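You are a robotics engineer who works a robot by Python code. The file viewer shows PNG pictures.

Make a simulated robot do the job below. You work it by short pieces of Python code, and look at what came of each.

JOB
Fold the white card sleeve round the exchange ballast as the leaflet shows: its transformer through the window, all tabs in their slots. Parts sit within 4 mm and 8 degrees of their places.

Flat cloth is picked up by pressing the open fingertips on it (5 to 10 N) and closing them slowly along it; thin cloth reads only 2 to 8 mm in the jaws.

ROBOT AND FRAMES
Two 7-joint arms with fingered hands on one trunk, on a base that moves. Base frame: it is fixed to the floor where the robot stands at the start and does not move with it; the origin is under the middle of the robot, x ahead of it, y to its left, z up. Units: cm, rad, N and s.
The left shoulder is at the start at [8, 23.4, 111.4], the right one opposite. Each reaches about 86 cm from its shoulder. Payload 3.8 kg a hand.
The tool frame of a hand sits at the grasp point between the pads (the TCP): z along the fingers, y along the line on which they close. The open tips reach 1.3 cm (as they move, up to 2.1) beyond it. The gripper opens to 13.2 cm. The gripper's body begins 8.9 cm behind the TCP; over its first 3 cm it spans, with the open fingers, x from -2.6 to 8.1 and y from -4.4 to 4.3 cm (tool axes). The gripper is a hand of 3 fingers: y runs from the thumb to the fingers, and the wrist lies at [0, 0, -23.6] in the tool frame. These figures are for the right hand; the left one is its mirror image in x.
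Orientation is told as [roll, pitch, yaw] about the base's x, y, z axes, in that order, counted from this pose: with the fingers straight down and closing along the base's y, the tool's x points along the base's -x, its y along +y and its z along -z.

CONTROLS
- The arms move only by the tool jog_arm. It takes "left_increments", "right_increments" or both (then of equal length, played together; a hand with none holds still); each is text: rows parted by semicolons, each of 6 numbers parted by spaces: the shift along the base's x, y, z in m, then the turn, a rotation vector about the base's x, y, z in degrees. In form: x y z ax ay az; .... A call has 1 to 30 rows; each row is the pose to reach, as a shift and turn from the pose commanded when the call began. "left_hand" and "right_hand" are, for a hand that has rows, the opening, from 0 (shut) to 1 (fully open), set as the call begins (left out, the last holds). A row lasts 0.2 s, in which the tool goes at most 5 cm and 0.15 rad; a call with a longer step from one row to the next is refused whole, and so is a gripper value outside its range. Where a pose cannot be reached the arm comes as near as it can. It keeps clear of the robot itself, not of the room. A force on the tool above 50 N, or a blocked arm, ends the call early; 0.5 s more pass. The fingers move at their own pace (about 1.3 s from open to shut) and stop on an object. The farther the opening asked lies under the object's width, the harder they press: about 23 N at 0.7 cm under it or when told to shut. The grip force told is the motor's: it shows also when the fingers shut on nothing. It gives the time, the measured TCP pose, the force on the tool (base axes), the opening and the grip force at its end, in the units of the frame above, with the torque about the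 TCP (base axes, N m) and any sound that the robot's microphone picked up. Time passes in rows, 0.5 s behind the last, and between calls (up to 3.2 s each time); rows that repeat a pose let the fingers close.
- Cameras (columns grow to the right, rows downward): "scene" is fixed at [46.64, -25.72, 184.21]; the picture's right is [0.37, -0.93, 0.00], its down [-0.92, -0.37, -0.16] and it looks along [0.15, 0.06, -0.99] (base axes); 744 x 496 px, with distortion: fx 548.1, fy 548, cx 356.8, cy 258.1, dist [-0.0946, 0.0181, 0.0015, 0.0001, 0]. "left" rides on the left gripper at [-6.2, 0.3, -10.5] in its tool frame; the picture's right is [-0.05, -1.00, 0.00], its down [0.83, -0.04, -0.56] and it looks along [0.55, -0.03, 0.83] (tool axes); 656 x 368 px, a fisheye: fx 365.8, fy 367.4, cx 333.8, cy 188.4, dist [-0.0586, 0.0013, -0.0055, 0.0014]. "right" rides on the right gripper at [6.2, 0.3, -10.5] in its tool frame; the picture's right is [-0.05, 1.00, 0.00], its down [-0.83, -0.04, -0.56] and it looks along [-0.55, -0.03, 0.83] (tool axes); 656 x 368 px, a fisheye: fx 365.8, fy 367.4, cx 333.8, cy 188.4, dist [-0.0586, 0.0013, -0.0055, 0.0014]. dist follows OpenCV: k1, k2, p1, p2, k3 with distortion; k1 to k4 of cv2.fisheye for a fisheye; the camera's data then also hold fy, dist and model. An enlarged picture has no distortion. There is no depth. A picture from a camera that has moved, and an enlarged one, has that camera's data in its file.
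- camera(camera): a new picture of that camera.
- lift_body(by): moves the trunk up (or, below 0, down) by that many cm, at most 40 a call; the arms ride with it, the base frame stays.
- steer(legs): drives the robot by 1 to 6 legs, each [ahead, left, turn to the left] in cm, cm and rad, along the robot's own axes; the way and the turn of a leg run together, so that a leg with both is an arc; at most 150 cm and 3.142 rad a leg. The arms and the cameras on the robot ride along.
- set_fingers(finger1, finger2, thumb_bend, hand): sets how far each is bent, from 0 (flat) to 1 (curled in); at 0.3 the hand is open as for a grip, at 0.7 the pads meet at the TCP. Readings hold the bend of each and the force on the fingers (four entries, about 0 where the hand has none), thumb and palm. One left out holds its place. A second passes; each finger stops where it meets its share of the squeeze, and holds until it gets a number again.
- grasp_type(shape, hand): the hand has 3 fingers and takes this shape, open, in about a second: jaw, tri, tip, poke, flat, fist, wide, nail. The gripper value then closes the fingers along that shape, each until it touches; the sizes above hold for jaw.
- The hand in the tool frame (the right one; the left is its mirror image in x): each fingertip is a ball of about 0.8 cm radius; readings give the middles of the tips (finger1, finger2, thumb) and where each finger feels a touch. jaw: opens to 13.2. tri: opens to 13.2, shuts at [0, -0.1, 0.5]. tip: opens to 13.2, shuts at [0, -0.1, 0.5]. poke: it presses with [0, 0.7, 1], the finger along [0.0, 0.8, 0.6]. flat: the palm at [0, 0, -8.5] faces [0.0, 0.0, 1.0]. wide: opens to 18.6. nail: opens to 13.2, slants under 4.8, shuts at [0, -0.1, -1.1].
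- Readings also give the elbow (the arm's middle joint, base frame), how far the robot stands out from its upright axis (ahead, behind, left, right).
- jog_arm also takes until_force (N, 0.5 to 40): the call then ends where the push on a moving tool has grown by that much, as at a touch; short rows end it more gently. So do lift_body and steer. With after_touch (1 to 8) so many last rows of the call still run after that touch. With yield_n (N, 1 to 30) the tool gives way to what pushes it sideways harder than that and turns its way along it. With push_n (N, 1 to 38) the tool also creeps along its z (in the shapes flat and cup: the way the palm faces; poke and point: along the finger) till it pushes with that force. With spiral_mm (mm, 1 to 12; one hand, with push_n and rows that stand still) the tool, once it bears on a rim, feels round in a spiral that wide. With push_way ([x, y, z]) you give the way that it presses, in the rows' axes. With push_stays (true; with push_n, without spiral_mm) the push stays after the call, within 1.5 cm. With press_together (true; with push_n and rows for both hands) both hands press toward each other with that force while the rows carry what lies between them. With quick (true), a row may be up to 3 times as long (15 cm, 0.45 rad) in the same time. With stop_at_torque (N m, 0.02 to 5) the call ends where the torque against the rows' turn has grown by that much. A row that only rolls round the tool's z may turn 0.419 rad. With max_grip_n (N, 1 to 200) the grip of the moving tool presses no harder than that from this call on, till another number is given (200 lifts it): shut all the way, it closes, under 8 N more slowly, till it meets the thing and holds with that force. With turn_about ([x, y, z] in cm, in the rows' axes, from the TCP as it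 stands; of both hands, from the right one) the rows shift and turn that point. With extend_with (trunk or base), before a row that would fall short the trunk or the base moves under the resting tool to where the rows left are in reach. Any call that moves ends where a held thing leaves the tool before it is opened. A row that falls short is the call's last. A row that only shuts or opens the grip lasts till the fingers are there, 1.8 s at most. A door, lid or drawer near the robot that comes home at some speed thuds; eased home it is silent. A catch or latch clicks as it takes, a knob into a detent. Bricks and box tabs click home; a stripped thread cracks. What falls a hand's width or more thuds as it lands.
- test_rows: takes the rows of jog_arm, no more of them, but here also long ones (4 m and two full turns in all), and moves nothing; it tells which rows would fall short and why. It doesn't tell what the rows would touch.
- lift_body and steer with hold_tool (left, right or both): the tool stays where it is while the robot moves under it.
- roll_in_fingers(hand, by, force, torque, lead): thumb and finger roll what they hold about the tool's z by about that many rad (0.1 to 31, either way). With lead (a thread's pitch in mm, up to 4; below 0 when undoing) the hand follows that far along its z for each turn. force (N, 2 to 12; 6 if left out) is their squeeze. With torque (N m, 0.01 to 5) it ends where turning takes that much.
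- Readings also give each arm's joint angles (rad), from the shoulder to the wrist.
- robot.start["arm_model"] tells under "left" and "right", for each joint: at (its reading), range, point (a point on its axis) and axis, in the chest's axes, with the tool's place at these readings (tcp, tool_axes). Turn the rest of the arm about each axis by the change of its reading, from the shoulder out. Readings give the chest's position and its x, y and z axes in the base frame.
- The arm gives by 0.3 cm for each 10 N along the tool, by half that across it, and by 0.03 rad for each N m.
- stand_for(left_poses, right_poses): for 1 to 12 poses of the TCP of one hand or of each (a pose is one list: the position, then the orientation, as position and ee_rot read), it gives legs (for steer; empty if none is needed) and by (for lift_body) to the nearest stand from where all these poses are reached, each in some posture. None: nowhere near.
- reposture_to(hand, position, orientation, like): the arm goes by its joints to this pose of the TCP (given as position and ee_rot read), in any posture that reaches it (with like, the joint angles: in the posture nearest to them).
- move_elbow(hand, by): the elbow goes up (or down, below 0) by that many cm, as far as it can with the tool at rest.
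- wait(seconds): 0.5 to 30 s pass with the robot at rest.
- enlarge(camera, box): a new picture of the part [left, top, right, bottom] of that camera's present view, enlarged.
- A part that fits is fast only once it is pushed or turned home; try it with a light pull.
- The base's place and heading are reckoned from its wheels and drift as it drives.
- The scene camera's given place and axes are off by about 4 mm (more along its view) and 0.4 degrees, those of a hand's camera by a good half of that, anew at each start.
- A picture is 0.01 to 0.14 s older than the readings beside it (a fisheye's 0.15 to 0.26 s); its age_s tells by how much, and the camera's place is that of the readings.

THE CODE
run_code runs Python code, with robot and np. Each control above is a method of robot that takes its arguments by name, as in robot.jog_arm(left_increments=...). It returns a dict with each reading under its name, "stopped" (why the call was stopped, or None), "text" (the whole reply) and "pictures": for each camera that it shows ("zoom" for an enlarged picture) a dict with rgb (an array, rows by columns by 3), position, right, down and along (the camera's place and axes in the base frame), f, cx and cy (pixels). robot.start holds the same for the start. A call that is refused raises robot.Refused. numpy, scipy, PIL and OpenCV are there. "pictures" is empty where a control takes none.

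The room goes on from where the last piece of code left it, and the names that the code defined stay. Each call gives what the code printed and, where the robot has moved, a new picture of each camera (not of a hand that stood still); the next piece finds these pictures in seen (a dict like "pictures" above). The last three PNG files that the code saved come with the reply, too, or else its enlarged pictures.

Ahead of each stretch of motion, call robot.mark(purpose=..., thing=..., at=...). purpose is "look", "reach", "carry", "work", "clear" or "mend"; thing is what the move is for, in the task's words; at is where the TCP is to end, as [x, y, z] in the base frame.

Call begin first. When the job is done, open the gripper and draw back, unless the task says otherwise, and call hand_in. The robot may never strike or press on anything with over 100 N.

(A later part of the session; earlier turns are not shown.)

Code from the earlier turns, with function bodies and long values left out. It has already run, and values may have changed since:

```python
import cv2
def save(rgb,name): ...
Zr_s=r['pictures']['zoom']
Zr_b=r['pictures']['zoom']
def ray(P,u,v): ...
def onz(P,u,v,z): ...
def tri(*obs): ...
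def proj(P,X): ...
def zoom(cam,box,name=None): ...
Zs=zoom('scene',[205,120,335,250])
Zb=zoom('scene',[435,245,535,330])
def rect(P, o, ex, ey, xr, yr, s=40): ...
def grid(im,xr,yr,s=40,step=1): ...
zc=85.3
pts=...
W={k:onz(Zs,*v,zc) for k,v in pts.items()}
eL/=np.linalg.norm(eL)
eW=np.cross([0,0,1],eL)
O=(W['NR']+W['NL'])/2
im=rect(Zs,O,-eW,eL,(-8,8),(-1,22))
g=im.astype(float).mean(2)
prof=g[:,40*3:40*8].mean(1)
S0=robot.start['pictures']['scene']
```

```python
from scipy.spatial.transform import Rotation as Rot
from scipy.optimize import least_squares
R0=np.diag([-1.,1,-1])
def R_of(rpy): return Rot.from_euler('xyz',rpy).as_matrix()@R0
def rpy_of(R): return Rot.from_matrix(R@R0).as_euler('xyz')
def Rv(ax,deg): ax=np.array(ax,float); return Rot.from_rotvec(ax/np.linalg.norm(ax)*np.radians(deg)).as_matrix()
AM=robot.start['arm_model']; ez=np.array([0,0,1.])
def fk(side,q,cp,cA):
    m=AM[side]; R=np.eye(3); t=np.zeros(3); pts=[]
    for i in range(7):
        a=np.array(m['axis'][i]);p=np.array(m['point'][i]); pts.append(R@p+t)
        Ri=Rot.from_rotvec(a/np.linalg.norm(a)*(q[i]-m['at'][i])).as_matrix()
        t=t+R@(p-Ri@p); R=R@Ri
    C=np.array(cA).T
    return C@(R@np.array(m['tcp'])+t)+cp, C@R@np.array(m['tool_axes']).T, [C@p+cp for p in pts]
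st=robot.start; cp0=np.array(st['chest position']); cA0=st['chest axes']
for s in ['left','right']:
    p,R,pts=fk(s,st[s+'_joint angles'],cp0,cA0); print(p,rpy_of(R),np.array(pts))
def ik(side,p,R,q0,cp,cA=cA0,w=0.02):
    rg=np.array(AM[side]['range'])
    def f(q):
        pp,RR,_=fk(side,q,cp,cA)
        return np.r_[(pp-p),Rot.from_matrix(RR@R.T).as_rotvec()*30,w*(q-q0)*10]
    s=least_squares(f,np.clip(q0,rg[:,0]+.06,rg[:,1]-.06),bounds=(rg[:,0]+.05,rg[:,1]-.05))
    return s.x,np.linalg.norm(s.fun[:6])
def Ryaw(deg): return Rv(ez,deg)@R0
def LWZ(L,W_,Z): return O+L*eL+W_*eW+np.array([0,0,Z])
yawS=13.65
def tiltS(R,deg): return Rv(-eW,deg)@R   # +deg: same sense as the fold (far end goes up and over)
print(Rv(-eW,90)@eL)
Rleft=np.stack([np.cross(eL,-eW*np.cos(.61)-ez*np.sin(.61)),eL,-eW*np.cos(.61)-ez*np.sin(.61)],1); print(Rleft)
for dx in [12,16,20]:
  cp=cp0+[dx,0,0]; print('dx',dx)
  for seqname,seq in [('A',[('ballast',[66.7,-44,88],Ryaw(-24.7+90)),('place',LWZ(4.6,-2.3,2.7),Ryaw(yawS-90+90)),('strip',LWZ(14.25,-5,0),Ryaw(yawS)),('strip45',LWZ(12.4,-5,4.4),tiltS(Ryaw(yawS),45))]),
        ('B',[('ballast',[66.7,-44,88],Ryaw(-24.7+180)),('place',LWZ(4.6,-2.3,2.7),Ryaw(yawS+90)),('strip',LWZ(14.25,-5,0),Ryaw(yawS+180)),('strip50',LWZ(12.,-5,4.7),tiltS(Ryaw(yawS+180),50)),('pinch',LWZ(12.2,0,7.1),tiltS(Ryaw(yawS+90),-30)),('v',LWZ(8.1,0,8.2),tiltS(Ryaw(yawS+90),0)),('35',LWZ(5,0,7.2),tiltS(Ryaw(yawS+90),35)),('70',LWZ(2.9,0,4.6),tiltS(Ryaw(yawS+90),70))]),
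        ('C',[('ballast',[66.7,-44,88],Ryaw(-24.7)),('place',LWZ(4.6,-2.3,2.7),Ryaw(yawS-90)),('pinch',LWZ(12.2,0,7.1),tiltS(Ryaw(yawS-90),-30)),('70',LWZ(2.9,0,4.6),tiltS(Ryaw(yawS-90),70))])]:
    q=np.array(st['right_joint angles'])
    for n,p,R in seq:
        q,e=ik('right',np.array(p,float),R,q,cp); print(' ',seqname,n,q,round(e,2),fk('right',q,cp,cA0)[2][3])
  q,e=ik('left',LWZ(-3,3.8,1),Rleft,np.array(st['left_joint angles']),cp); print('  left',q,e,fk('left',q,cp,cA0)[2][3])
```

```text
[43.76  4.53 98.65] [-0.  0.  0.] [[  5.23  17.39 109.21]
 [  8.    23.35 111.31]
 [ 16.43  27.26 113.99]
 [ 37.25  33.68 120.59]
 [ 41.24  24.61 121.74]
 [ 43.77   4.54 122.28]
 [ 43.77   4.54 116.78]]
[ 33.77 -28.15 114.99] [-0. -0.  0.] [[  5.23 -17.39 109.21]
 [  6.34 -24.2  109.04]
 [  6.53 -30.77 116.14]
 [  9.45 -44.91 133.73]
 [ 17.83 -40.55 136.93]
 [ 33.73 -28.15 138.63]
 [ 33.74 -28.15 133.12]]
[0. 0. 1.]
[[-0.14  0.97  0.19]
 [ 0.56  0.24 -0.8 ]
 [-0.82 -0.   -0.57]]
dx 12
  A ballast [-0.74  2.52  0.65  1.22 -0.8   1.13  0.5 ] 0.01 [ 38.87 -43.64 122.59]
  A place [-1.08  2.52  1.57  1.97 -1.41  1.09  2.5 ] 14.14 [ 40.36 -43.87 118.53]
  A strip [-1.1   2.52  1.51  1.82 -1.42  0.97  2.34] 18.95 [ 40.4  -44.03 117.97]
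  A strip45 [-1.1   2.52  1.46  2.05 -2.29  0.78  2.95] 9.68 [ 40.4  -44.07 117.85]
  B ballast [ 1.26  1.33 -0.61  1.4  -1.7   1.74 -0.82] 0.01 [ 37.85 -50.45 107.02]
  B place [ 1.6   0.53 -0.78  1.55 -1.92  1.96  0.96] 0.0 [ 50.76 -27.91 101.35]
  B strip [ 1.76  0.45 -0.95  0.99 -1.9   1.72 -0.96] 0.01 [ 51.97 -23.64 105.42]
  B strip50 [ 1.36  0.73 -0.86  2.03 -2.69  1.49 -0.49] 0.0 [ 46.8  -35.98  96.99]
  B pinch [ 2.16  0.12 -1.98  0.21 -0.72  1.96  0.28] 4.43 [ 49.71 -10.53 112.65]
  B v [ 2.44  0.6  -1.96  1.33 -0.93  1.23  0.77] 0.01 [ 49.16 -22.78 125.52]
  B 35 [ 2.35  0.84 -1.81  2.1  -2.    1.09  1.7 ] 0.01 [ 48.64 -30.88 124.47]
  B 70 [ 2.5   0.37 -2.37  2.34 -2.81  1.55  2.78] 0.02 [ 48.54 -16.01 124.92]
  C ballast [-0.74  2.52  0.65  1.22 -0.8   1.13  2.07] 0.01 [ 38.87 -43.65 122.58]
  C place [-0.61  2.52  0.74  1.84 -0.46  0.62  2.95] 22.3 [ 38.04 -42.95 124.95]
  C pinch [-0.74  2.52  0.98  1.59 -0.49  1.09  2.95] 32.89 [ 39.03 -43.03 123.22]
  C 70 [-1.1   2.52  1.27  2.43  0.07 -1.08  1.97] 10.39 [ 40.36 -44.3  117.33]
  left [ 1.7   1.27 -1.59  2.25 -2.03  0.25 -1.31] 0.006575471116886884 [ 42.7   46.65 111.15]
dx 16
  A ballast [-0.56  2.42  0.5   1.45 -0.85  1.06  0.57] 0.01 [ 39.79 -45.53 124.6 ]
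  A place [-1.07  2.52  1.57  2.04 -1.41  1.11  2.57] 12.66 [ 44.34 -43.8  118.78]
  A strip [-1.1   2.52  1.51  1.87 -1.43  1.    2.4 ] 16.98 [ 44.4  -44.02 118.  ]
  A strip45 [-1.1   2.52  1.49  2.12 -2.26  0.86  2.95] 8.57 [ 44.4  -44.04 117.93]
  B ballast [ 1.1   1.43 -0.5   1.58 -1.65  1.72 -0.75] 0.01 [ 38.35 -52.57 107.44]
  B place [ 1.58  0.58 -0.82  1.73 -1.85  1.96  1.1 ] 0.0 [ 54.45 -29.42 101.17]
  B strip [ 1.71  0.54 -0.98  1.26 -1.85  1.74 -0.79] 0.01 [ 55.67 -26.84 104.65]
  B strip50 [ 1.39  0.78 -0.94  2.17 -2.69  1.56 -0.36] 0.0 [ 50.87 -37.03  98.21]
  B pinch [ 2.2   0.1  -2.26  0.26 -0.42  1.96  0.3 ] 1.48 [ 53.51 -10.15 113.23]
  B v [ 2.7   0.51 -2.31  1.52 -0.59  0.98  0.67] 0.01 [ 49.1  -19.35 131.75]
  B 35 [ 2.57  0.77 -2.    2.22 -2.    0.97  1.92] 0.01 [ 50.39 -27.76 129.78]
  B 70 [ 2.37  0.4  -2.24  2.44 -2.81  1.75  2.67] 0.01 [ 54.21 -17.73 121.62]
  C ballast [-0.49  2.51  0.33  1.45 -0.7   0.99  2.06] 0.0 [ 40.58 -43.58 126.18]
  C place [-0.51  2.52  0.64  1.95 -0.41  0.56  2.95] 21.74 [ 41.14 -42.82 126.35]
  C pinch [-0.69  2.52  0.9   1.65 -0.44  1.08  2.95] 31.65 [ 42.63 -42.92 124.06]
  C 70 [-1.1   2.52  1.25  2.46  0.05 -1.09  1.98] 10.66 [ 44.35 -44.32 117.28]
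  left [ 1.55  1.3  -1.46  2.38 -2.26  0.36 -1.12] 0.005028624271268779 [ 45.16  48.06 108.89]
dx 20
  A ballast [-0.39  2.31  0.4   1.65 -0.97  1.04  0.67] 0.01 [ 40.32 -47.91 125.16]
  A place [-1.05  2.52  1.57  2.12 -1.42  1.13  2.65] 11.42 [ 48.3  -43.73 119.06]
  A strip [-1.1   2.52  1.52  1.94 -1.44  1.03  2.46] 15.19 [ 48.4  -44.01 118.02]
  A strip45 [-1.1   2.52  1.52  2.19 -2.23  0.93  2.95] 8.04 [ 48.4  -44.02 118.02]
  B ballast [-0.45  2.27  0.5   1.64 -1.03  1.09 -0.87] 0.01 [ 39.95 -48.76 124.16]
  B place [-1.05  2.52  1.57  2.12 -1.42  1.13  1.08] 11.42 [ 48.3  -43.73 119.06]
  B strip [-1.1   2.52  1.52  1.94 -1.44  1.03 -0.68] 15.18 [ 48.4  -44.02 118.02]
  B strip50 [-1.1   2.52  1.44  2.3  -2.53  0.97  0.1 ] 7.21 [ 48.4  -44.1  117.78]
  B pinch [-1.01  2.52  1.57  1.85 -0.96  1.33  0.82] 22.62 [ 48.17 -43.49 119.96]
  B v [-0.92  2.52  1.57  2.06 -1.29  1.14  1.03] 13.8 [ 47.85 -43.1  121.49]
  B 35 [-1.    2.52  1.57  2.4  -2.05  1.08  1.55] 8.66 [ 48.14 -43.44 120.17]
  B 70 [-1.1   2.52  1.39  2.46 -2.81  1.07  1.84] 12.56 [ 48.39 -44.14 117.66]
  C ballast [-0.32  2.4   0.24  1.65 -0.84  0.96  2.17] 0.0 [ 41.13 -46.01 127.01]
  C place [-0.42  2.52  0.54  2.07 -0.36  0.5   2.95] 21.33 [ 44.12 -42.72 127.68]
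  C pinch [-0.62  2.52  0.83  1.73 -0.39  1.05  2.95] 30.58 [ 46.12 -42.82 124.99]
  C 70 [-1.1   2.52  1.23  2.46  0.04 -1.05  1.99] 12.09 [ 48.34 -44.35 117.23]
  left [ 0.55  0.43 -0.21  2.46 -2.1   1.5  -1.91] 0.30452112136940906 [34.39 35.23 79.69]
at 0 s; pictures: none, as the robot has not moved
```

```python
def left_pin_R(yaw=30,pitch=33,roll=15):
    h=-eW*np.cos(np.radians(yaw))+eL*np.sin(np.radians(yaw))
    z=h*np.cos(np.radians(pitch))-ez*np.sin(np.radians(pitch))
    y=np.cross(ez,h); x=np.cross(y,z)
    R=np.stack([x,y,z],1)
    R2=Rv(z,roll)@R
    if R2[2,1]<0: R2=Rv(z,-roll)@R
    return R2
RL=left_pin_R(); print(RL)
pL=LWZ(4,4.0,1.55)-RL@np.array([0,-7.5,.4]); print(pL)
def arcp(L0,z0,r,deg): return L0+r*np.cos(np.radians(deg)), z0+r*np.sin(np.radians(deg))
seq=[('ballast',np.array([66.7,-44,88]),Ryaw(-24.7+180)),('place',LWZ(4.6,-2.3,2.7),Ryaw(yawS+90))]
for a in [0,35,70]:
    L,z=arcp(8.08,0,6.17,a); seq.append(('strip%d'%a,LWZ(L,-5,z),tiltS(Ryaw(yawS+180),a)))
seq.append(('pinch',LWZ(12.5,0,8),tiltS(Ryaw(yawS+90),-15)))
for a in [0,35,65]:
    L,z=arcp(8.08,2.72,5.5,90+a); seq.append(('top%d'%a,LWZ(L,0,z),tiltS(Ryaw(yawS+90),a)))
def ikm(side,p,R,q0,cp):
    rg=np.array(AM[side]['range']);mid=rg.mean(1);hw=(rg[:,1]-rg[:,0])/2
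    def f(q):
        pp,RR,_=fk(side,q,cp,cA0)
        return np.r_[(pp-p)*3,Rot.from_matrix(RR@R.T).as_rotvec()*90,0.15*(q-q0),1.0*((q-mid)/hw)**4]
    s=least_squares(f,q0); q=s.x
    return q,np.linalg.norm(s.fun[:6]),np.min(np.minimum(q-rg[:,0],rg[:,1]-q))
for d in [(14,-5,0),(17,-5,0),(17,-5,6),(20,-5,6)]:
    cp=cp0+d; print(d); q=np.array([1.3,1.3,-.6,1.5,-1.7,1.7,-.8])
    for n,p,R in seq:
        q,e,m=ikm('right',p,R,q,cp); print('  %-8s'%n,q,round(e,2),round(m,2),fk('right',q,cp,cA0)[2][3])
    q,e,m=ikm('left',pL,RL,np.array([1.5,1,-1.3,2,-1.5,.5,-1]),cp); print('  left',q,round(e,2),round(m,2),fk('left',q,cp,cA0)[2][3])
print(tri((S0,537,316),(robot.start['pictures']['right'],197,152)))
```

```text
[[-0.18  0.8   0.58]
 [ 0.56  0.56 -0.61]
 [-0.81  0.22 -0.54]]
[67.28  7.51 88.7 ]
(14, -5, 0)
  ballast  [ 1.78  1.51 -1.42  1.61 -1.4   1.41 -0.65] 0.0 0.59 [ 39.36 -55.39 115.78]
  place    [ 2.14  0.63 -1.59  1.54 -1.34  1.35  1.09] 0.0 0.66 [ 53.71 -30.56 117.49]
  strip0   [ 2.07  0.45 -1.6   0.99 -1.32  1.39 -0.86] 0.0 0.62 [ 54.18 -25.53 113.68]
  strip35  [ 2.06  0.75 -1.59  1.8  -2.09  1.15 -0.13] 0.0 0.71 [ 53.37 -35.06 115.8 ]
  strip70  [ 2.28  0.62 -2.11  2.16 -2.9   1.42  0.78] 0.04 -0.04 [ 53.05 -30.03 120.35]
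  pinch    [ 2.2   0.05 -1.63  0.21 -1.08  1.84  0.39] 1.77 0.17 [ 50.24 -12.74 114.  ]
  top0     [ 2.26  0.53 -1.6   1.29 -1.21  1.43  0.96] 0.0 0.58 [ 53.04 -26.43 120.37]
  top35    [ 2.2   0.71 -1.57  2.05 -2.03  1.31  1.71] 0.01 0.47 [ 52.96 -32.54 119.82]
  top65    [ 2.28  0.48 -1.99  2.29 -2.71  1.61  2.38] 0.03 0.15 [ 53.1  -25.19 119.81]
  left [ 0.87  1.18 -0.51  2.19 -2.15  0.76 -1.53] 0.01 0.32 [35.74 45.56 97.92]
(17, -5, 0)
  ballast  [ 1.72  1.59 -1.36  1.74 -1.41  1.41 -0.6 ] 0.0 0.6 [ 40.   -56.74 116.02]
  place    [ 2.15  0.65 -1.57  1.66 -1.36  1.34  1.19] 0.0 0.67 [ 56.59 -31.36 117.79]
  strip0   [ 2.08  0.52 -1.6   1.19 -1.34  1.36 -0.73] 0.0 0.65 [ 57.23 -27.69 114.48]
  strip35  [ 2.08  0.76 -1.6   1.91 -2.11  1.2  -0.03] 0.0 0.6 [ 56.22 -35.36 116.34]
  strip70  [ 2.34  0.56 -2.16  2.24 -2.86  1.5   0.88] 0.04 0.0 [ 55.66 -27.6  121.75]
  pinch    [ 2.26  0.25 -1.75  0.68 -0.91  1.69  0.61] 0.02 0.32 [ 55.03 -17.98 117.63]
  top0     [ 2.27  0.57 -1.58  1.44 -1.22  1.41  1.06] 0.0 0.6 [ 55.9  -27.61 121.01]
  top35    [ 2.23  0.69 -1.58  2.13 -2.03  1.35  1.8 ] 0.01 0.38 [ 55.84 -31.9  120.55]
  top65    [ 2.33  0.4  -2.01  2.35 -2.65  1.69  2.48] 0.03 0.17 [ 55.48 -22.49 120.6 ]
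  left [ 0.72  1.11 -0.36  2.29 -2.19  0.87 -1.55] 0.02 0.22 [36.29 45.26 94.75]
(17, -5, 6)
  ballast  [ 1.53  1.54 -1.29  1.73 -1.5   1.31 -0.58] 0.0 0.69 [ 40.69 -56.8  118.99]
  place    [ 2.02  0.61 -1.58  1.65 -1.49  1.3   1.21] 0.0 0.71 [ 57.22 -31.09 119.47]
  strip0   [ 1.97  0.47 -1.59  1.15 -1.44  1.3  -0.73] 0.0 0.7 [ 57.4  -27.3  116.36]
  strip35  [ 1.98  0.71 -1.66  1.87 -2.25  1.15  0.03] 0.01 0.61 [ 56.78 -34.61 118.77]
  strip70  [ 2.31  0.36 -2.34  2.14 -2.9   1.51  1.1 ] 0.04 -0.03 [ 55.81 -22.17 125.14]
  pinch    [ 2.15  0.23 -1.71  0.7  -1.01  1.61  0.63] 0.01 0.4 [ 55.66 -18.31 120.07]
  top0     [ 2.16  0.53 -1.6   1.45 -1.33  1.34  1.1 ] 0.0 0.67 [ 56.82 -27.54 123.26]
  top35    [ 2.12  0.63 -1.66  2.12 -2.19  1.33  1.88] 0.01 0.39 [ 56.83 -30.92 122.7 ]
  top65    [ 2.23  0.28 -2.13  2.25 -2.75  1.7   2.57] 0.03 0.11 [ 55.9  -19.95 122.12]
  left [ 0.6   0.97 -0.37  2.21 -2.27  0.82 -1.7 ] 0.01 0.3 [33.62 43.45 96.2 ]
(20, -5, 6)
  ballast  [ 1.45  1.61 -1.22  1.85 -1.51  1.3  -0.53] 0.0 0.66 [ 41.41 -57.92 119.44]
  place    [ 2.02  0.63 -1.58  1.76 -1.52  1.29  1.32] 0.0 0.71 [ 60.16 -31.56 119.62]
  strip0   [ 1.97  0.52 -1.6   1.32 -1.47  1.29 -0.61] 0.0 0.72 [ 60.42 -28.92 116.93]
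  strip35  [ 2.    0.71 -1.68  1.98 -2.28  1.2   0.13] 0.01 0.54 [ 59.76 -34.56 119.21]
  strip70  [ 2.36  0.27 -2.37  2.21 -2.83  1.59  1.21] 0.04 0.03 [ 57.8  -18.93 125.84]
  pinch    [ 2.17  0.33 -1.7   0.96 -1.01  1.54  0.77] 0.01 0.47 [ 59.27 -21.1  121.57]
  top0     [ 2.17  0.56 -1.59  1.58 -1.35  1.33  1.2 ] 0.0 0.68 [ 59.75 -28.3  123.67]
  top35    [ 2.15  0.6  -1.68  2.2  -2.19  1.37  1.98] 0.01 0.32 [ 59.79 -29.75 123.33]
  top65    [ 2.26  0.2  -2.14  2.3  -2.69  1.78  2.66] 0.04 0.18 [ 57.99 -17.15 122.17]
  left [ 0.49  0.9  -0.27  2.31 -2.31  0.9  -1.74] 0.02 0.21 [33.5  42.61 93.88]
(array([ 71.3 , -68.22,  38.72]), [0.71, 0.71])
at 0 s; pictures: none, as the robot has not moved
```

```python
def brief(r,sides=('left','right')):
    print('t',r['clock'],'stopped',r['stopped'])
    for s in sides:
        if s+'_position' in r:
            print(' ',s,'p',r[s+'_position'],'rot',r[s+'_ee_rot'],'F',r[s+'_force'],'M',r[s+'_moment'],'gap',r[s+'_finger_gap'],'grip',r[s+'_grip_force'])
            print('    q',r[s+'_joint angles'],'elbow',r[s+'_elbow'],'tips',r[s+'_fingertips'],'ff',r[s+'_finger forces'])
last={}
def keep(r):
    last.update({k:v for k,v in r.items() if k!='pictures'}); return r
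robot.mark(purpose='reach',thing='exchange ballast',at=[66.7,-44.1,100])
r=keep(robot.steer(legs=[[17,-7,0]])); print(r['text'])
try:
    r=keep(robot.reposture_to(hand='right',position=[66.7,-44.1,100],orientation=list(rpy_of(Ryaw(155.3))),like=[1.75,1.5,-1.36,1.7,-1.35,1.45,-0.6])); brief(r)
except robot.Refused as e: print('refused',e)
```

```text
clock: 2.1
left_position: [60.69, -2.53, 98.65]
left_ee_rot: [-0.001, 0.001, -0.003]
left_force: [-0.9, -0.4, -0.3]
left_moment: [0.01, 0.02, 0.0]
left_finger_gap: 13.17
left_grip_force: 0.1
left_shape: jaw
left_bend: [0.3, 0.3, 0.3]
left_finger forces: [0.0, 0.0, 0.0, 0.0, 0.0, 0.1]
left_fingertips: [[-1.29, 7.35, 0.55], [1.2, 7.44, 0.48], [0.02, -7.49, 0.41]]
left_joint angles: [2.162, 0.901, -1.312, 1.859, -1.267, 1.599, -0.124]
left_elbow: [54.63, 26.6, 120.67]
right_position: [50.63, -35.31, 115.01]
right_ee_rot: [0.001, 0.001, -0.004]
right_force: [-0.1, -0.3, 0.0]
right_moment: [-0.01, 0.02, 0.0]
right_finger_gap: 13.21
right_grip_force: 0.1
right_shape: jaw
right_bend: [0.3, 0.3, 0.3]
right_finger forces: [0.0, 0.1, 0.1, 0.0, 0.0, 0.1]
right_fingertips: [[1.16, 7.35, 0.45], [-1.22, 7.44, 0.51], [-0.05, -7.52, 0.4]]
right_joint angles: [0.557, 2.426, 0.372, 1.918, -0.623, 1.653, 2.232]
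right_elbow: [26.63, -51.92, 133.79]
trunk travel left (down, up): [-40.0, 8.2]
robot x, y, heading: [17.22, -6.82, -0.0]
stands out: [52.4, 28.0, 39.2, 52.9]
chest position: [20.39, -6.97, 110.08]
chest axes: [[0.9149, -0.0043, -0.4036], [0.0046, 1.0, -0.0002], [0.4036, -0.0017, 0.9149]]
t 6.0 stopped None
  left p [60.73, -2.56, 98.64] rot [-0.001, 0.001, -0.003] F [0.0, 0.1, 0.0] M [0.0, 0.02, -0.02] gap 13.17 grip 0.1
    q [2.154, 0.897, -1.316, 1.859, -1.272, 1.592, -0.126] elbow [54.57, 26.4, 120.96] tips [[-1.29, 7.35, 0.55], [1.2, 7.44, 0.48], [0.02, -7.49, 0.41]] ff [0.0, 0.0, 0.1, 0.0, 0.0, 0.0]
  right p [66.58, -44.03, 100.0] rot [0.0, -0.003, 2.713] F [0.2, 0.2, -0.3] M [0.01, 0.01, 0.01] gap 13.21 grip 0.2
    q [1.866, 1.566, -1.187, 1.682, -1.325, 1.716, -0.562] elbow [40.53, -57.61, 118.56] tips [[1.16, 7.35, 0.45], [-1.22, 7.44, 0.51], [-0.05, -7.52, 0.4]] ff [0.0, 0.0, 0.1, 0.1, 0.0, 0.0]
at 6 s; pictures: scene, right, left
```

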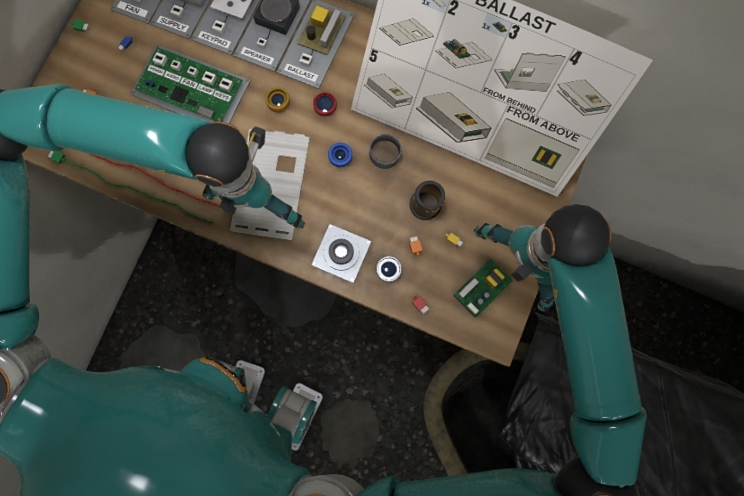

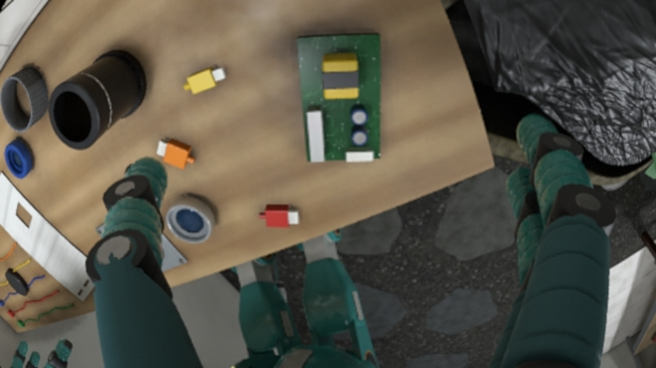

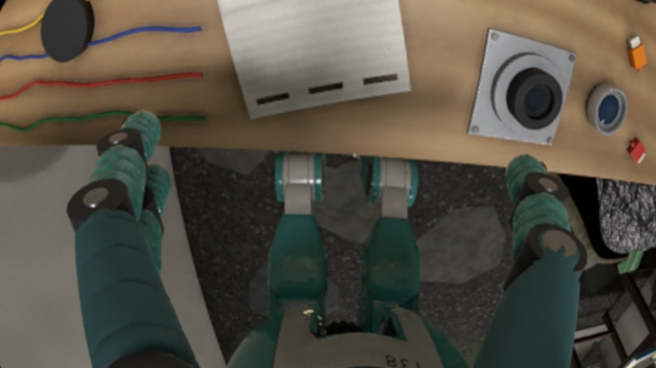

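```python
Zr1=zoom('right',[270,25,415,170],'a.png'); Zl1=zoom('left',[215,0,425,130],'b.png'); Zs1=zoom('scene',[455,195,605,325],'c.png')
print(Zr1['position'],Zl1['position'],Zr1['rgb'].shape,Zl1['rgb'].shape)
```

```text
[ 72.13 -46.97 110.61] [ 67.1   -2.43 109.08] (656, 656, 3) (656, 656, 3)
at 6 s; pictures: a.png, b.png, c.png
```

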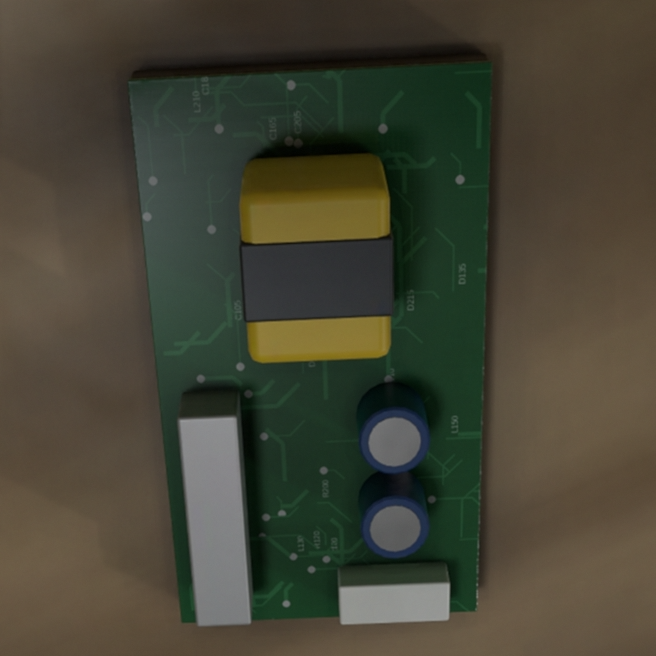

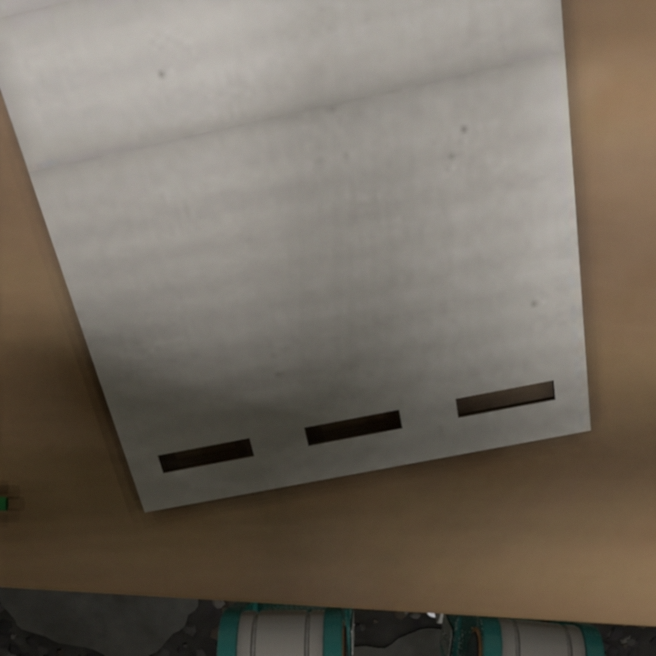

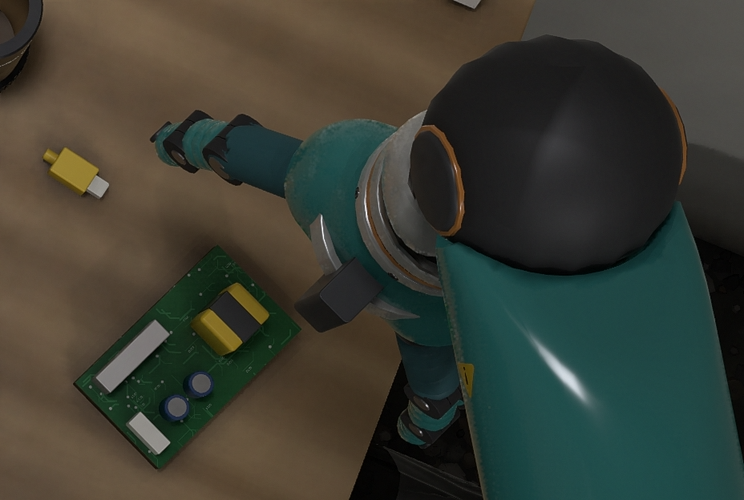

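```python
def pose(s): return np.array(last[s+'_position']),R_of(last[s+'_ee_rot'])
p,R=pose('right')
print('cam in scene zoom',proj(Zs1,Zr1['position']), proj(Zs1,p+R@[0,0,-23.6]))
for uv in [(305,318),(350,262),(375,295),(325,333),(297,308)]:
    print(uv,[ (R.T@(onz(Zs1,*uv,z)-p)) for z in (110,114,118)])
# board
for n,a,b,c in [('FL',(405,79),(353,477),(129,80)),('FR',(535,211),(162,427),(494,61)),('NR',(316,425),(242,180),(478,611)),('NL',(186,293),(447,241),(180,622)),
   ('blk FL',(417,152),(298,481),(242,244)),('blk NL',(391,179),(305,455),(246,322)),('blk NR',(443,231),(226,434),(394,315)),('blk FR',(471,204),(217,460),(394,238)),('cap1',(380,294),(254,338),(394,441)),('cap2',(342,330),(267,296),(394,527))]:
    print(n,'scene+now',tri((Zb,*a),(Zr1,*c)),'start+now',tri((Zr_b,*b),(Zr1,*c)))
for zb in [85.7,85.9,86.1]:
    P=np.array([onz(Zr1,*uv,zb) for uv in [(129,80),(494,61),(478,611),(180,622)]])
    print(zb,P.mean(0),np.linalg.norm(P[0]-P[1]),np.linalg.norm(P[2]-P[3]),np.linalg.norm(P[0]-P[3]),np.linalg.norm(P[1]-P[2]),np.degrees(np.arctan2(*(P[0]-P[3]+P[1]-P[2])[[1,0]])))
P=np.array([onz(Zb,*uv,85.9) for uv in [(405,79),(535,211),(316,425),(186,293)]]);print('scene',P.mean(0),np.linalg.norm(P[0]-P[1]),np.linalg.norm(P[2]-P[3]),np.linalg.norm(P[0]-P[3]),np.linalg.norm(P[1]-P[2]))
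for z in [85.1,85.3,85.5]:
    a=onz(Zl1,144,512,z);b=onz(Zl1,591,430,z);print(z,a,b,(a+b)/2,np.linalg.norm(a-b),np.degrees(np.arctan2(*(a-b)[[1,0]]))-90)
```

```text
cam in scene zoom [[511.59 135.53]] [[527.88 175.8 ]]
(305, 318) [array([-3.86, -0.11, -9.99]), array([ -5.06,  -0.55, -13.98]), array([ -6.25,  -1.  , -17.98])]
(350, 262) [array([ -1.2,  -0.4, -10. ]), array([ -2.53,  -0.83, -13.99]), array([ -3.87,  -1.26, -17.99])]
(375, 295) [array([ -1.42,   1.06, -10.  ]), array([ -2.74,   0.55, -13.99]), array([ -4.07,   0.04, -17.99])]
(325, 333) [array([-3.73,  0.77, -9.99]), array([ -4.93,   0.28, -13.99]), array([ -6.13,  -0.22, -17.98])]
(297, 308) [array([-3.81, -0.56, -9.99]), array([ -5.01,  -0.98, -13.99]), array([ -6.2 ,  -1.4 , -17.98])]
FL scene+now (array([ 69.75, -42.66,  87.14]), [0.34, 0.34]) start+now (array([ 69.52, -42.59,  86.5 ]), [0.22, 0.22])
FR scene+now (array([ 67.43, -47.57,  87.64]), [0.21, 0.21]) start+now (array([ 67.21, -47.58,  86.58]), [0.23, 0.23])
NR scene+now (array([ 58.92, -43.69,  87.06]), [0.19, 0.19]) start+now (array([ 58.59, -43.57,  86.47]), [0.23, 0.23])
NL scene+now (array([ 61.18, -38.67,  86.83]), [0.23, 0.23]) start+now (array([ 60.92, -38.57,  86.43]), [0.16, 0.16])
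blk FL scene+now (array([ 67.33, -43.35,  89.35]), [0.29, 0.29]) start+now (array([ 67.12, -43.27,  88.8 ]), [0.24, 0.24])
blk NL scene+now (array([ 66.29, -42.89,  89.34]), [0.26, 0.26]) start+now (array([ 66.08, -42.83,  88.87]), [0.2, 0.2])
blk NR scene+now (array([ 65.4 , -44.85,  89.49]), [0.26, 0.26]) start+now (array([ 65.17, -44.8 ,  88.89]), [0.24, 0.24])
blk FR scene+now (array([ 66.44, -45.32,  89.64]), [0.26, 0.26]) start+now (array([ 66.18, -45.27,  88.85]), [0.25, 0.25])
cap1 scene+now (array([ 63.15, -43.91,  88.34]), [0.21, 0.21]) start+now (array([ 62.88, -43.82,  87.73]), [0.21, 0.21])
cap2 scene+now (array([ 61.72, -43.23,  88.23]), [0.21, 0.21]) start+now (array([ 61.45, -43.16,  87.72]), [0.18, 0.18])
85.7 [ 63.72 -43.16  85.7 ] 5.708957066593584 5.759520629663124 9.7717955699112 9.802323133323439 -25.23763897303522
85.9 [ 63.78 -43.19  85.9 ] 5.6631203980540885 5.713277991127092 9.69333876083924 9.723621221373834 -25.23763897303523
86.1 [ 63.85 -43.22  86.1 ] 5.617283729514606 5.66703535259106 9.614881951767293 9.644919309424234 -25.237638973035242
scene [ 64.69 -43.18  85.9 ] 5.6696354573094006 5.609690149022039 9.698429951753159 9.635060024834479
85.1 [56.77  3.06 85.1 ] [59.49 -8.21 85.1 ] [58.13 -2.57 85.1 ] 11.600363630617421 13.559354149641578
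85.3 [56.86  3.02 85.3 ] [59.56 -8.17 85.3 ] [58.21 -2.57 85.3 ] 11.503613308427122 13.55935414964165
85.5 [56.95  2.97 85.5 ] [59.62 -8.12 85.5 ] [58.28 -2.57 85.5 ] 11.406862986236815 13.55935414964165
at 6 s; pictures: none, as the robot has not moved
```

```python
def circ(Z,c,r,im,col=(255,0,0)):
    o=np.array(Z['position']);d=c-o;D=np.linalg.norm(d);d/=D
    a=np.cross(d,[0.3,0.5,0.8]);a/=np.linalg.norm(a);b=np.cross(d,a)
    t=np.linspace(0,2*np.pi,40); rr=r*np.sqrt(1-(r/D)**2); cc=c-d*r*r/D
    uv=proj(Z,cc+rr*(np.cos(t)[:,None]*a+np.sin(t)[:,None]*b))
    for u in uv: cv2.circle(im,(int(round(u[0])),int(round(u[1]))),1,col,-1)
def tipsov(side,box):
    Z=zoom(side,box); im=Z['rgb'].copy(); p,R=pose(side)
    for t in last[side+'_fingertips']: circ(Z,p+R@np.array(t),0.8,im)
    return im
a=tipsov('right',[95,130,195,230]); b=tipsov('right',[485,100,605,220])
save(np.hstack([a,b]),'a.png')
a=tipsov('left',[75,90,195,210]); b=tipsov('left',[480,130,580,230])
save(np.hstack([a,b]),'b.png')
# board thickness from the start picture
top=onz(Zr_b,447,241,85.9)
for h in [0.4,0.5,0.6,0.7,0.8,1.0]: print(h,proj(Zr_b,top-[0,0,h]),proj(Zr1,onz(Zr1,129,80,85.9)-[0,0,h]))
top=onz(Zr_s,173,147,85.3)
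for h in [0.1,0.2,0.3]: print(h,proj(Zr_s,top-[0,0,h]))
save(cv2.resize(Zr_s['rgb'][110:230,150:330],None,fx=5,fy=5,interpolation=cv2.INTER_CUBIC),'c.png')
```

```text
0.4 [[449.24 231.11]] [[131.56  75.14]]
0.5 [[449.77 228.64]] [[132.12  73.94]]
0.6 [[450.29 226.18]] [[132.68  72.75]]
0.7 [[450.82 223.73]] [[133.24  71.57]]
0.8 [[451.34 221.28]] [[133.79  70.39]]
1.0 [[452.38 216.42]] [[134.88  68.06]]
0.1 [[172.06 145.38]]
0.2 [[171.11 143.72]]
0.3 [[170.16 142.06]]
at 6 s; pictures: a.png, b.png, c.png
```

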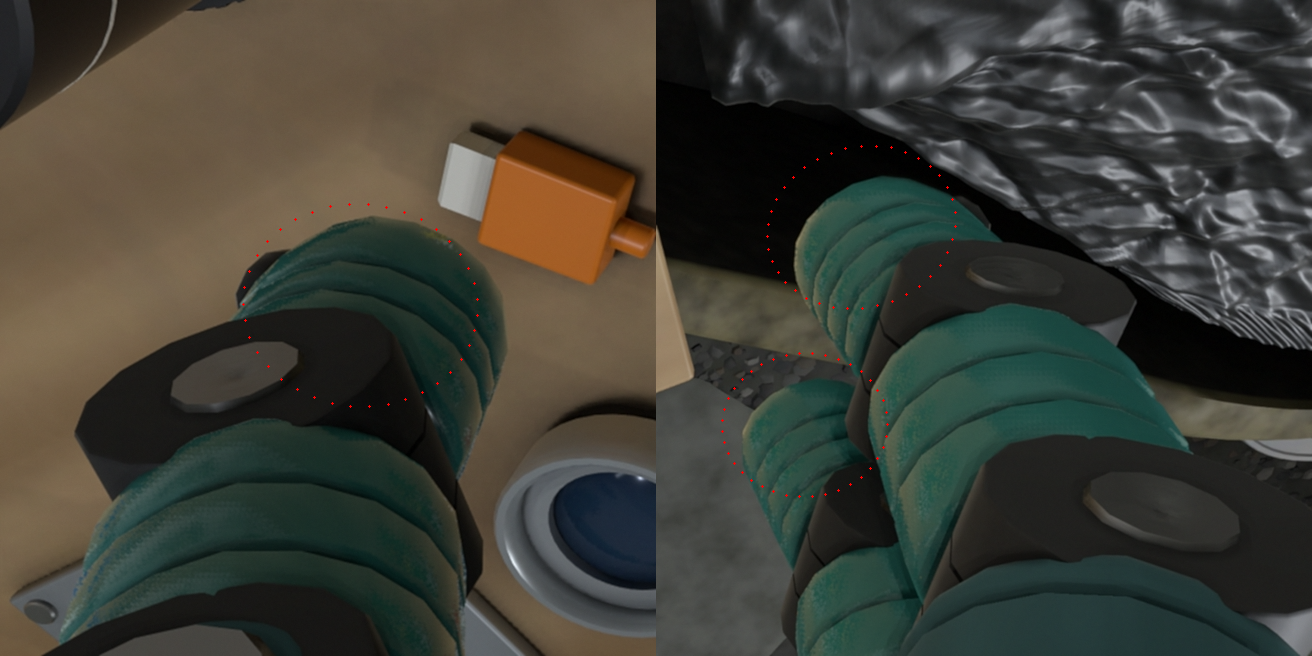

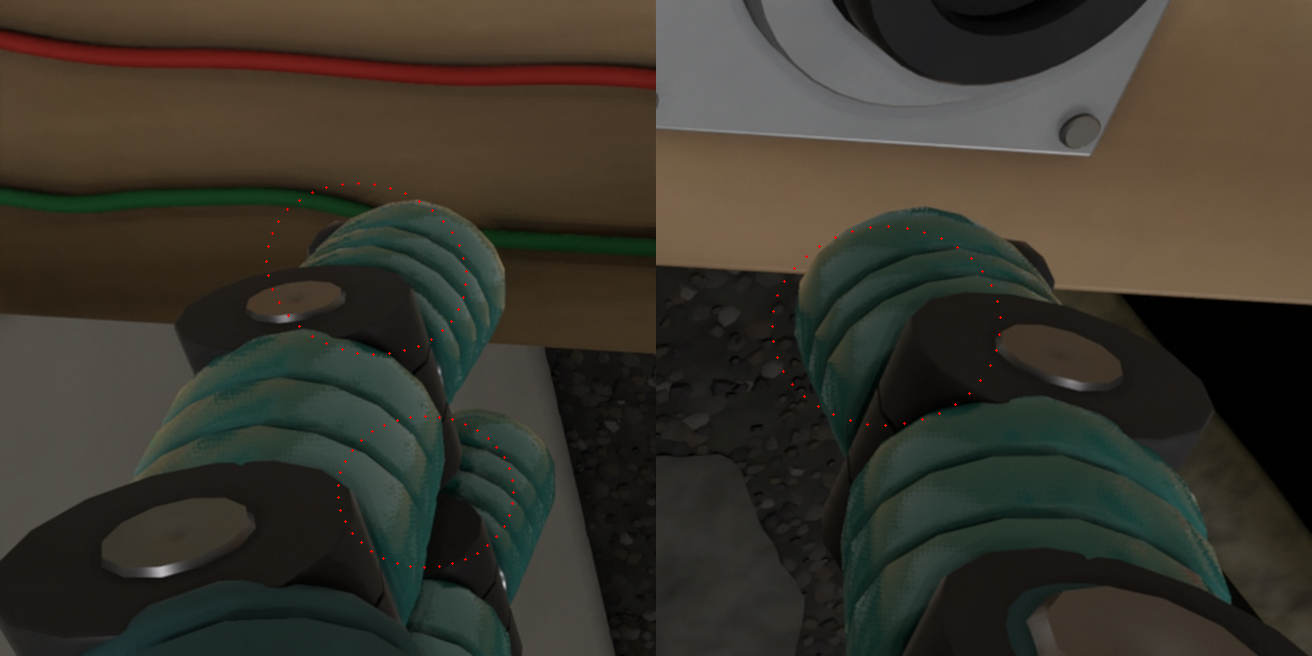

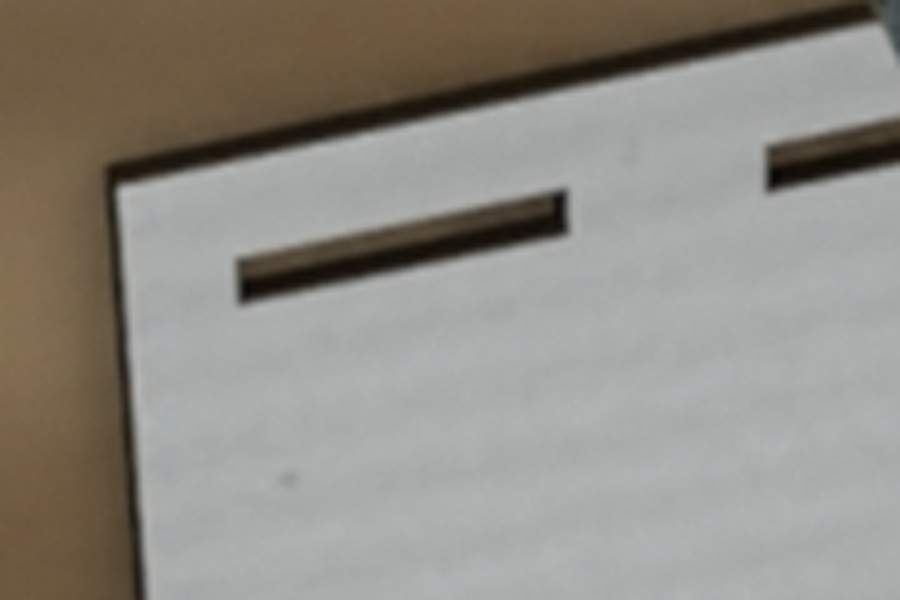

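```python
from scipy.spatial.transform import Slerp
COR={'right':np.array([0.12,-0.2,0.08]),'left':np.array([0,0.24,0])}
def fix(Z,side,R=None):
    Z=dict(Z); R=pose(side)[1] if R is None else R
    Z['position']=np.array(Z['position'])+R@COR[side]; return Z
Zr1f=fix(Zr1,'right'); Zl1f=fix(Zl1,'left')
def rowtxt(p0,R0_,poses):
    out=[]
    for p,R in poses:
        v=Rot.from_matrix(R@R0_.T).as_rotvec(degrees=True); d=(np.array(p)-p0)/100
        out.append('%.5f %.5f %.5f %.3f %.3f %.3f'%(*d,*v))
    return '; '.join(out)
def ease(n): 
    t=np.arange(1,n+1)/n; return 0.5*t+0.5*(3*t*t-2*t**3)
def path(p0,Ra,wps,n,Rb=None,rs=(0,1)):
    # smooth curve from p0 through control points (Bezier), turning to Rb within the share rs of the way
    P=[np.array(p0,float)]+[np.array(w,float) for w in wps]; out=[]
    Rb=Ra if Rb is None else Rb; sl=Slerp([0,1],Rot.from_matrix([Ra,Rb]))
    for s in ease(n):
        Q=P
        while len(Q)>1: Q=[(1-s)*a+s*b for a,b in zip(Q[:-1],Q[1:])]
        out.append((Q[0],sl(np.clip((s-rs[0])/(rs[1]-rs[0]),0,1)).as_matrix()))
    return out
cmd={}
def jog(left=None,right=None,test=False,base='meas',**kw):
    a={}
    for s,ps in (('left',left),('right',right)):
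        if ps is not None:
            p0,Ra=cmd[s] if (base=='cmd' and s in cmd) else pose(s)
            a[s+'_increments']=rowtxt(p0,Ra,ps)
    if test: 
        r=robot.test_rows(**a); print(r['text']); return r
    r=keep(robot.jog_arm(**a,**kw))
    for s,ps in (('left',left),('right',right)):
        if ps is not None: cmd[s]=ps[-1] if not r['stopped'] else pose(s)
    return r
T=np.mean([onz(Zr1f,*uv,88.3) for uv in [(242,244),(246,322),(394,315),(394,238)]],0); print(T)
a=onz(Zl1f,144,512,85.2);b=onz(Zl1f,591,430,85.2); O=(a+b)/2; yawS=13.6
eL=np.array([np.cos(np.radians(yawS)),np.sin(np.radians(yawS)),0]); eW=np.cross(ez,eL); print(O)
RL=left_pin_R()
pLw=LWZ(3.5,9,6)-RL@np.array([0,-7.5,.4]); print(pLw)
pr,Rr=pose('right'); pl,Rl=pose('left')
Rg=Ryaw(180-25.2)
right=path(pr,Rr,[[T[0],T[1],96],[T[0],T[1],91.5]],14,Rg)
left=path(pl,Rl,[pl+[2,8,1],pLw],14,RL)
jog(left,right,test=True);
```

```text
[ 66.1  -44.07  88.3 ]
[58.17 -2.33 85.2 ]
[65.2  11.71 93.05]
every row is in reach
left fingertips at the last pose, as now bent (base frame): [[71.7, 14.9, 95.5], [71.3, 16.2, 93.5], [59.6, 7.2, 91.3]]
right fingertips at the last pose, as now bent (base frame): [[64.1, -51.3, 91.0], [62.0, -50.3, 91.0], [69.4, -37.4, 91.1]]
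at 6 s; pictures: scene
```

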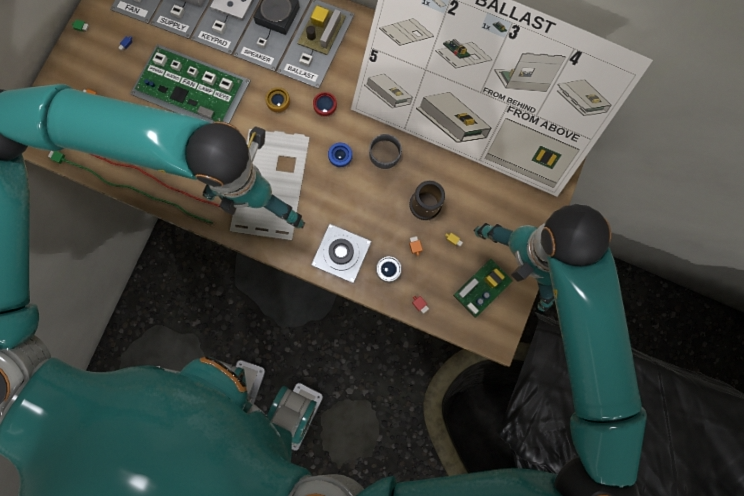

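```python
robot.mark(purpose='reach',thing='exchange ballast',at=[T[0],T[1],87.9])
r=jog(left,right,right_hand=0.33); brief(r)
Zr2=fix(zoom('right',[230,20,450,240],'a.png'),'right')
```

```text
t 9.2 stopped None
  left p [65.29, 11.61, 93.31] rot [0.38, -0.946, -1.264] F [-0.2, 0.2, 0.2] M [-0.02, 0.02, -0.04] gap 13.17 grip 0.1
    q [1.463, 1.791, -1.328, 2.381, -2.257, 0.25, -1.121] elbow [34.11, 47.43, 117.15] tips [[-1.29, 7.35, 0.55], [1.2, 7.44, 0.48], [0.02, -7.49, 0.41]] ff [0.0, 0.1, 0.1, 0.0, 0.0, 0.0]
  right p [66.27, -44.04, 91.39] rot [0.004, 0.003, 2.702] F [0.2, -0.2, 0.3] M [-0.02, 0.01, 0.0] gap 4.42 grip 0.1
    q [1.705, 1.571, -1.255, 1.777, -1.407, 1.499, -0.527] elbow [40.29, -58.61, 116.68] tips [[1.24, 3.05, 0.4], [-1.27, 2.97, 0.49], [-0.06, -3.1, 0.3]] ff [0.0, 0.0, 0.0, 0.0, 0.0, 0.1]
at 9 s; pictures: scene, right, left, a.png
```

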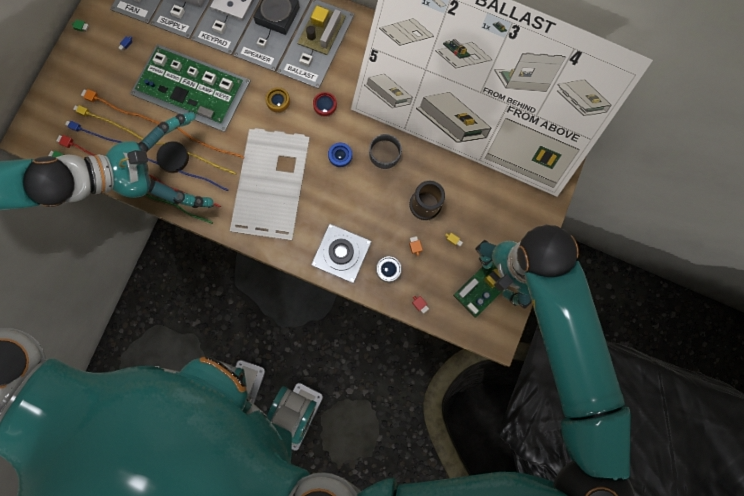

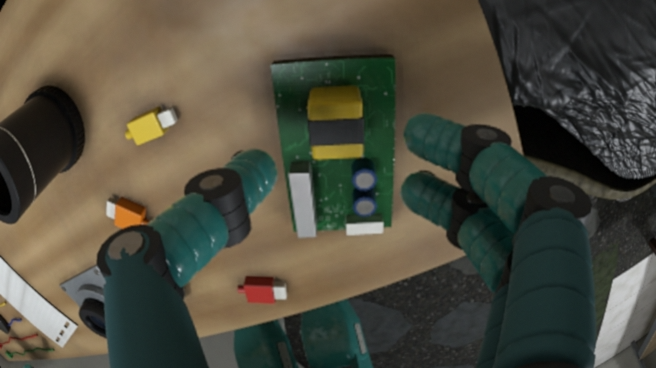

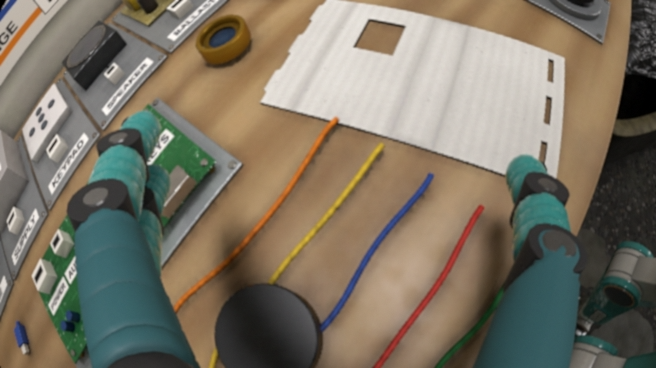

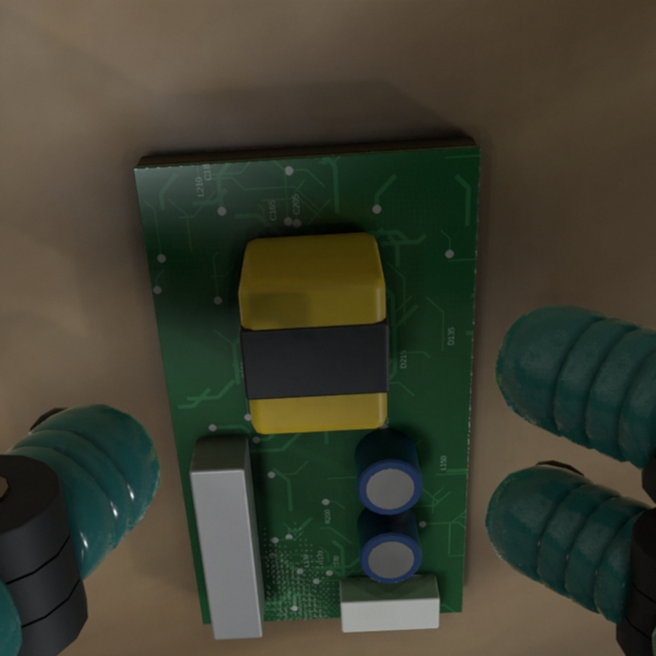

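```python
for n,a,b in [('FL',(129,80),(135,168)),('FR',(494,61),(481,145)),('NR',(478,611),(465,612)),('NL',(180,622),(203,624)),('blk FL',(242,244),(241,331)),('blk NL',(246,322),(247,400)),('blk NR',(394,315),(390,392)),('blk FR',(394,238),(389,324)),('cap1',(394,441),(389,489)),('cap2',(394,527),(390,562)),('dot',(291,85),(289,171)),('dot',(460,180),(449,254)),('dot',(287,604),(294,608))]:
    print(n,tri((Zr1f,*a),(Zr2,*b)))
for z in [88.0,88.3,88.6]:
    print(np.mean([onz(Zr2,*uv,z) for uv in [(241,331),(247,400),(390,392),(389,324)]],0),np.mean([onz(Zr1f,*uv,z) for uv in [(242,244),(246,322),(394,315),(394,238)]],0))
im=Zr2['rgb'].copy(); p,R=pose('right')
for t in last['right_fingertips']: circ(Zr2,p+R@np.array(t),0.8,im)
save(im,'a.png')
Zl2=fix(zoom('left',[250,0,440,190],'b.png'),'left'); Zl2b=fix(zoom('left',[420,10,600,190],'c.png'),'left')
```

```text
FL (array([ 69.54, -42.46,  85.27]), [0.04, 0.04])
FR (array([ 66.79, -47.78,  83.97]), [0.02, 0.02])
NR (array([ 58.11, -43.55,  85.39]), [0.04, 0.04])
NL (array([ 60.64, -38.29,  85.48]), [0.01, 0.01])
blk FL (array([ 66.98, -43.18,  87.64]), [0.02, 0.02])
blk NL (array([ 65.9 , -42.66,  87.69]), [0.02, 0.02])
blk NR (array([ 64.85, -44.77,  87.55]), [0.0, 0.0])
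blk FR (array([ 65.92, -45.27,  87.47]), [0.01, 0.01])
cap1 (array([ 62.54, -43.73,  86.57]), [0.0, 0.0])
cap2 (array([ 61.22, -43.09,  86.9 ]), [0.01, 0.01])
dot (array([ 68.14, -44.64,  84.58]), [0.02, 0.02])
dot (array([ 65.49, -46.5 ,  84.68]), [0.01, 0.01])
dot (array([ 59.98, -40.28,  85.35]), [0.01, 0.01])
[ 66.09 -44.04  88.  ] [ 66.02 -44.03  88.  ]
[ 66.22 -44.1   88.3 ] [ 66.1  -44.07  88.3 ]
[ 66.34 -44.17  88.6 ] [ 66.19 -44.1   88.6 ]
at 9 s; pictures: a.png, b.png, c.png
```

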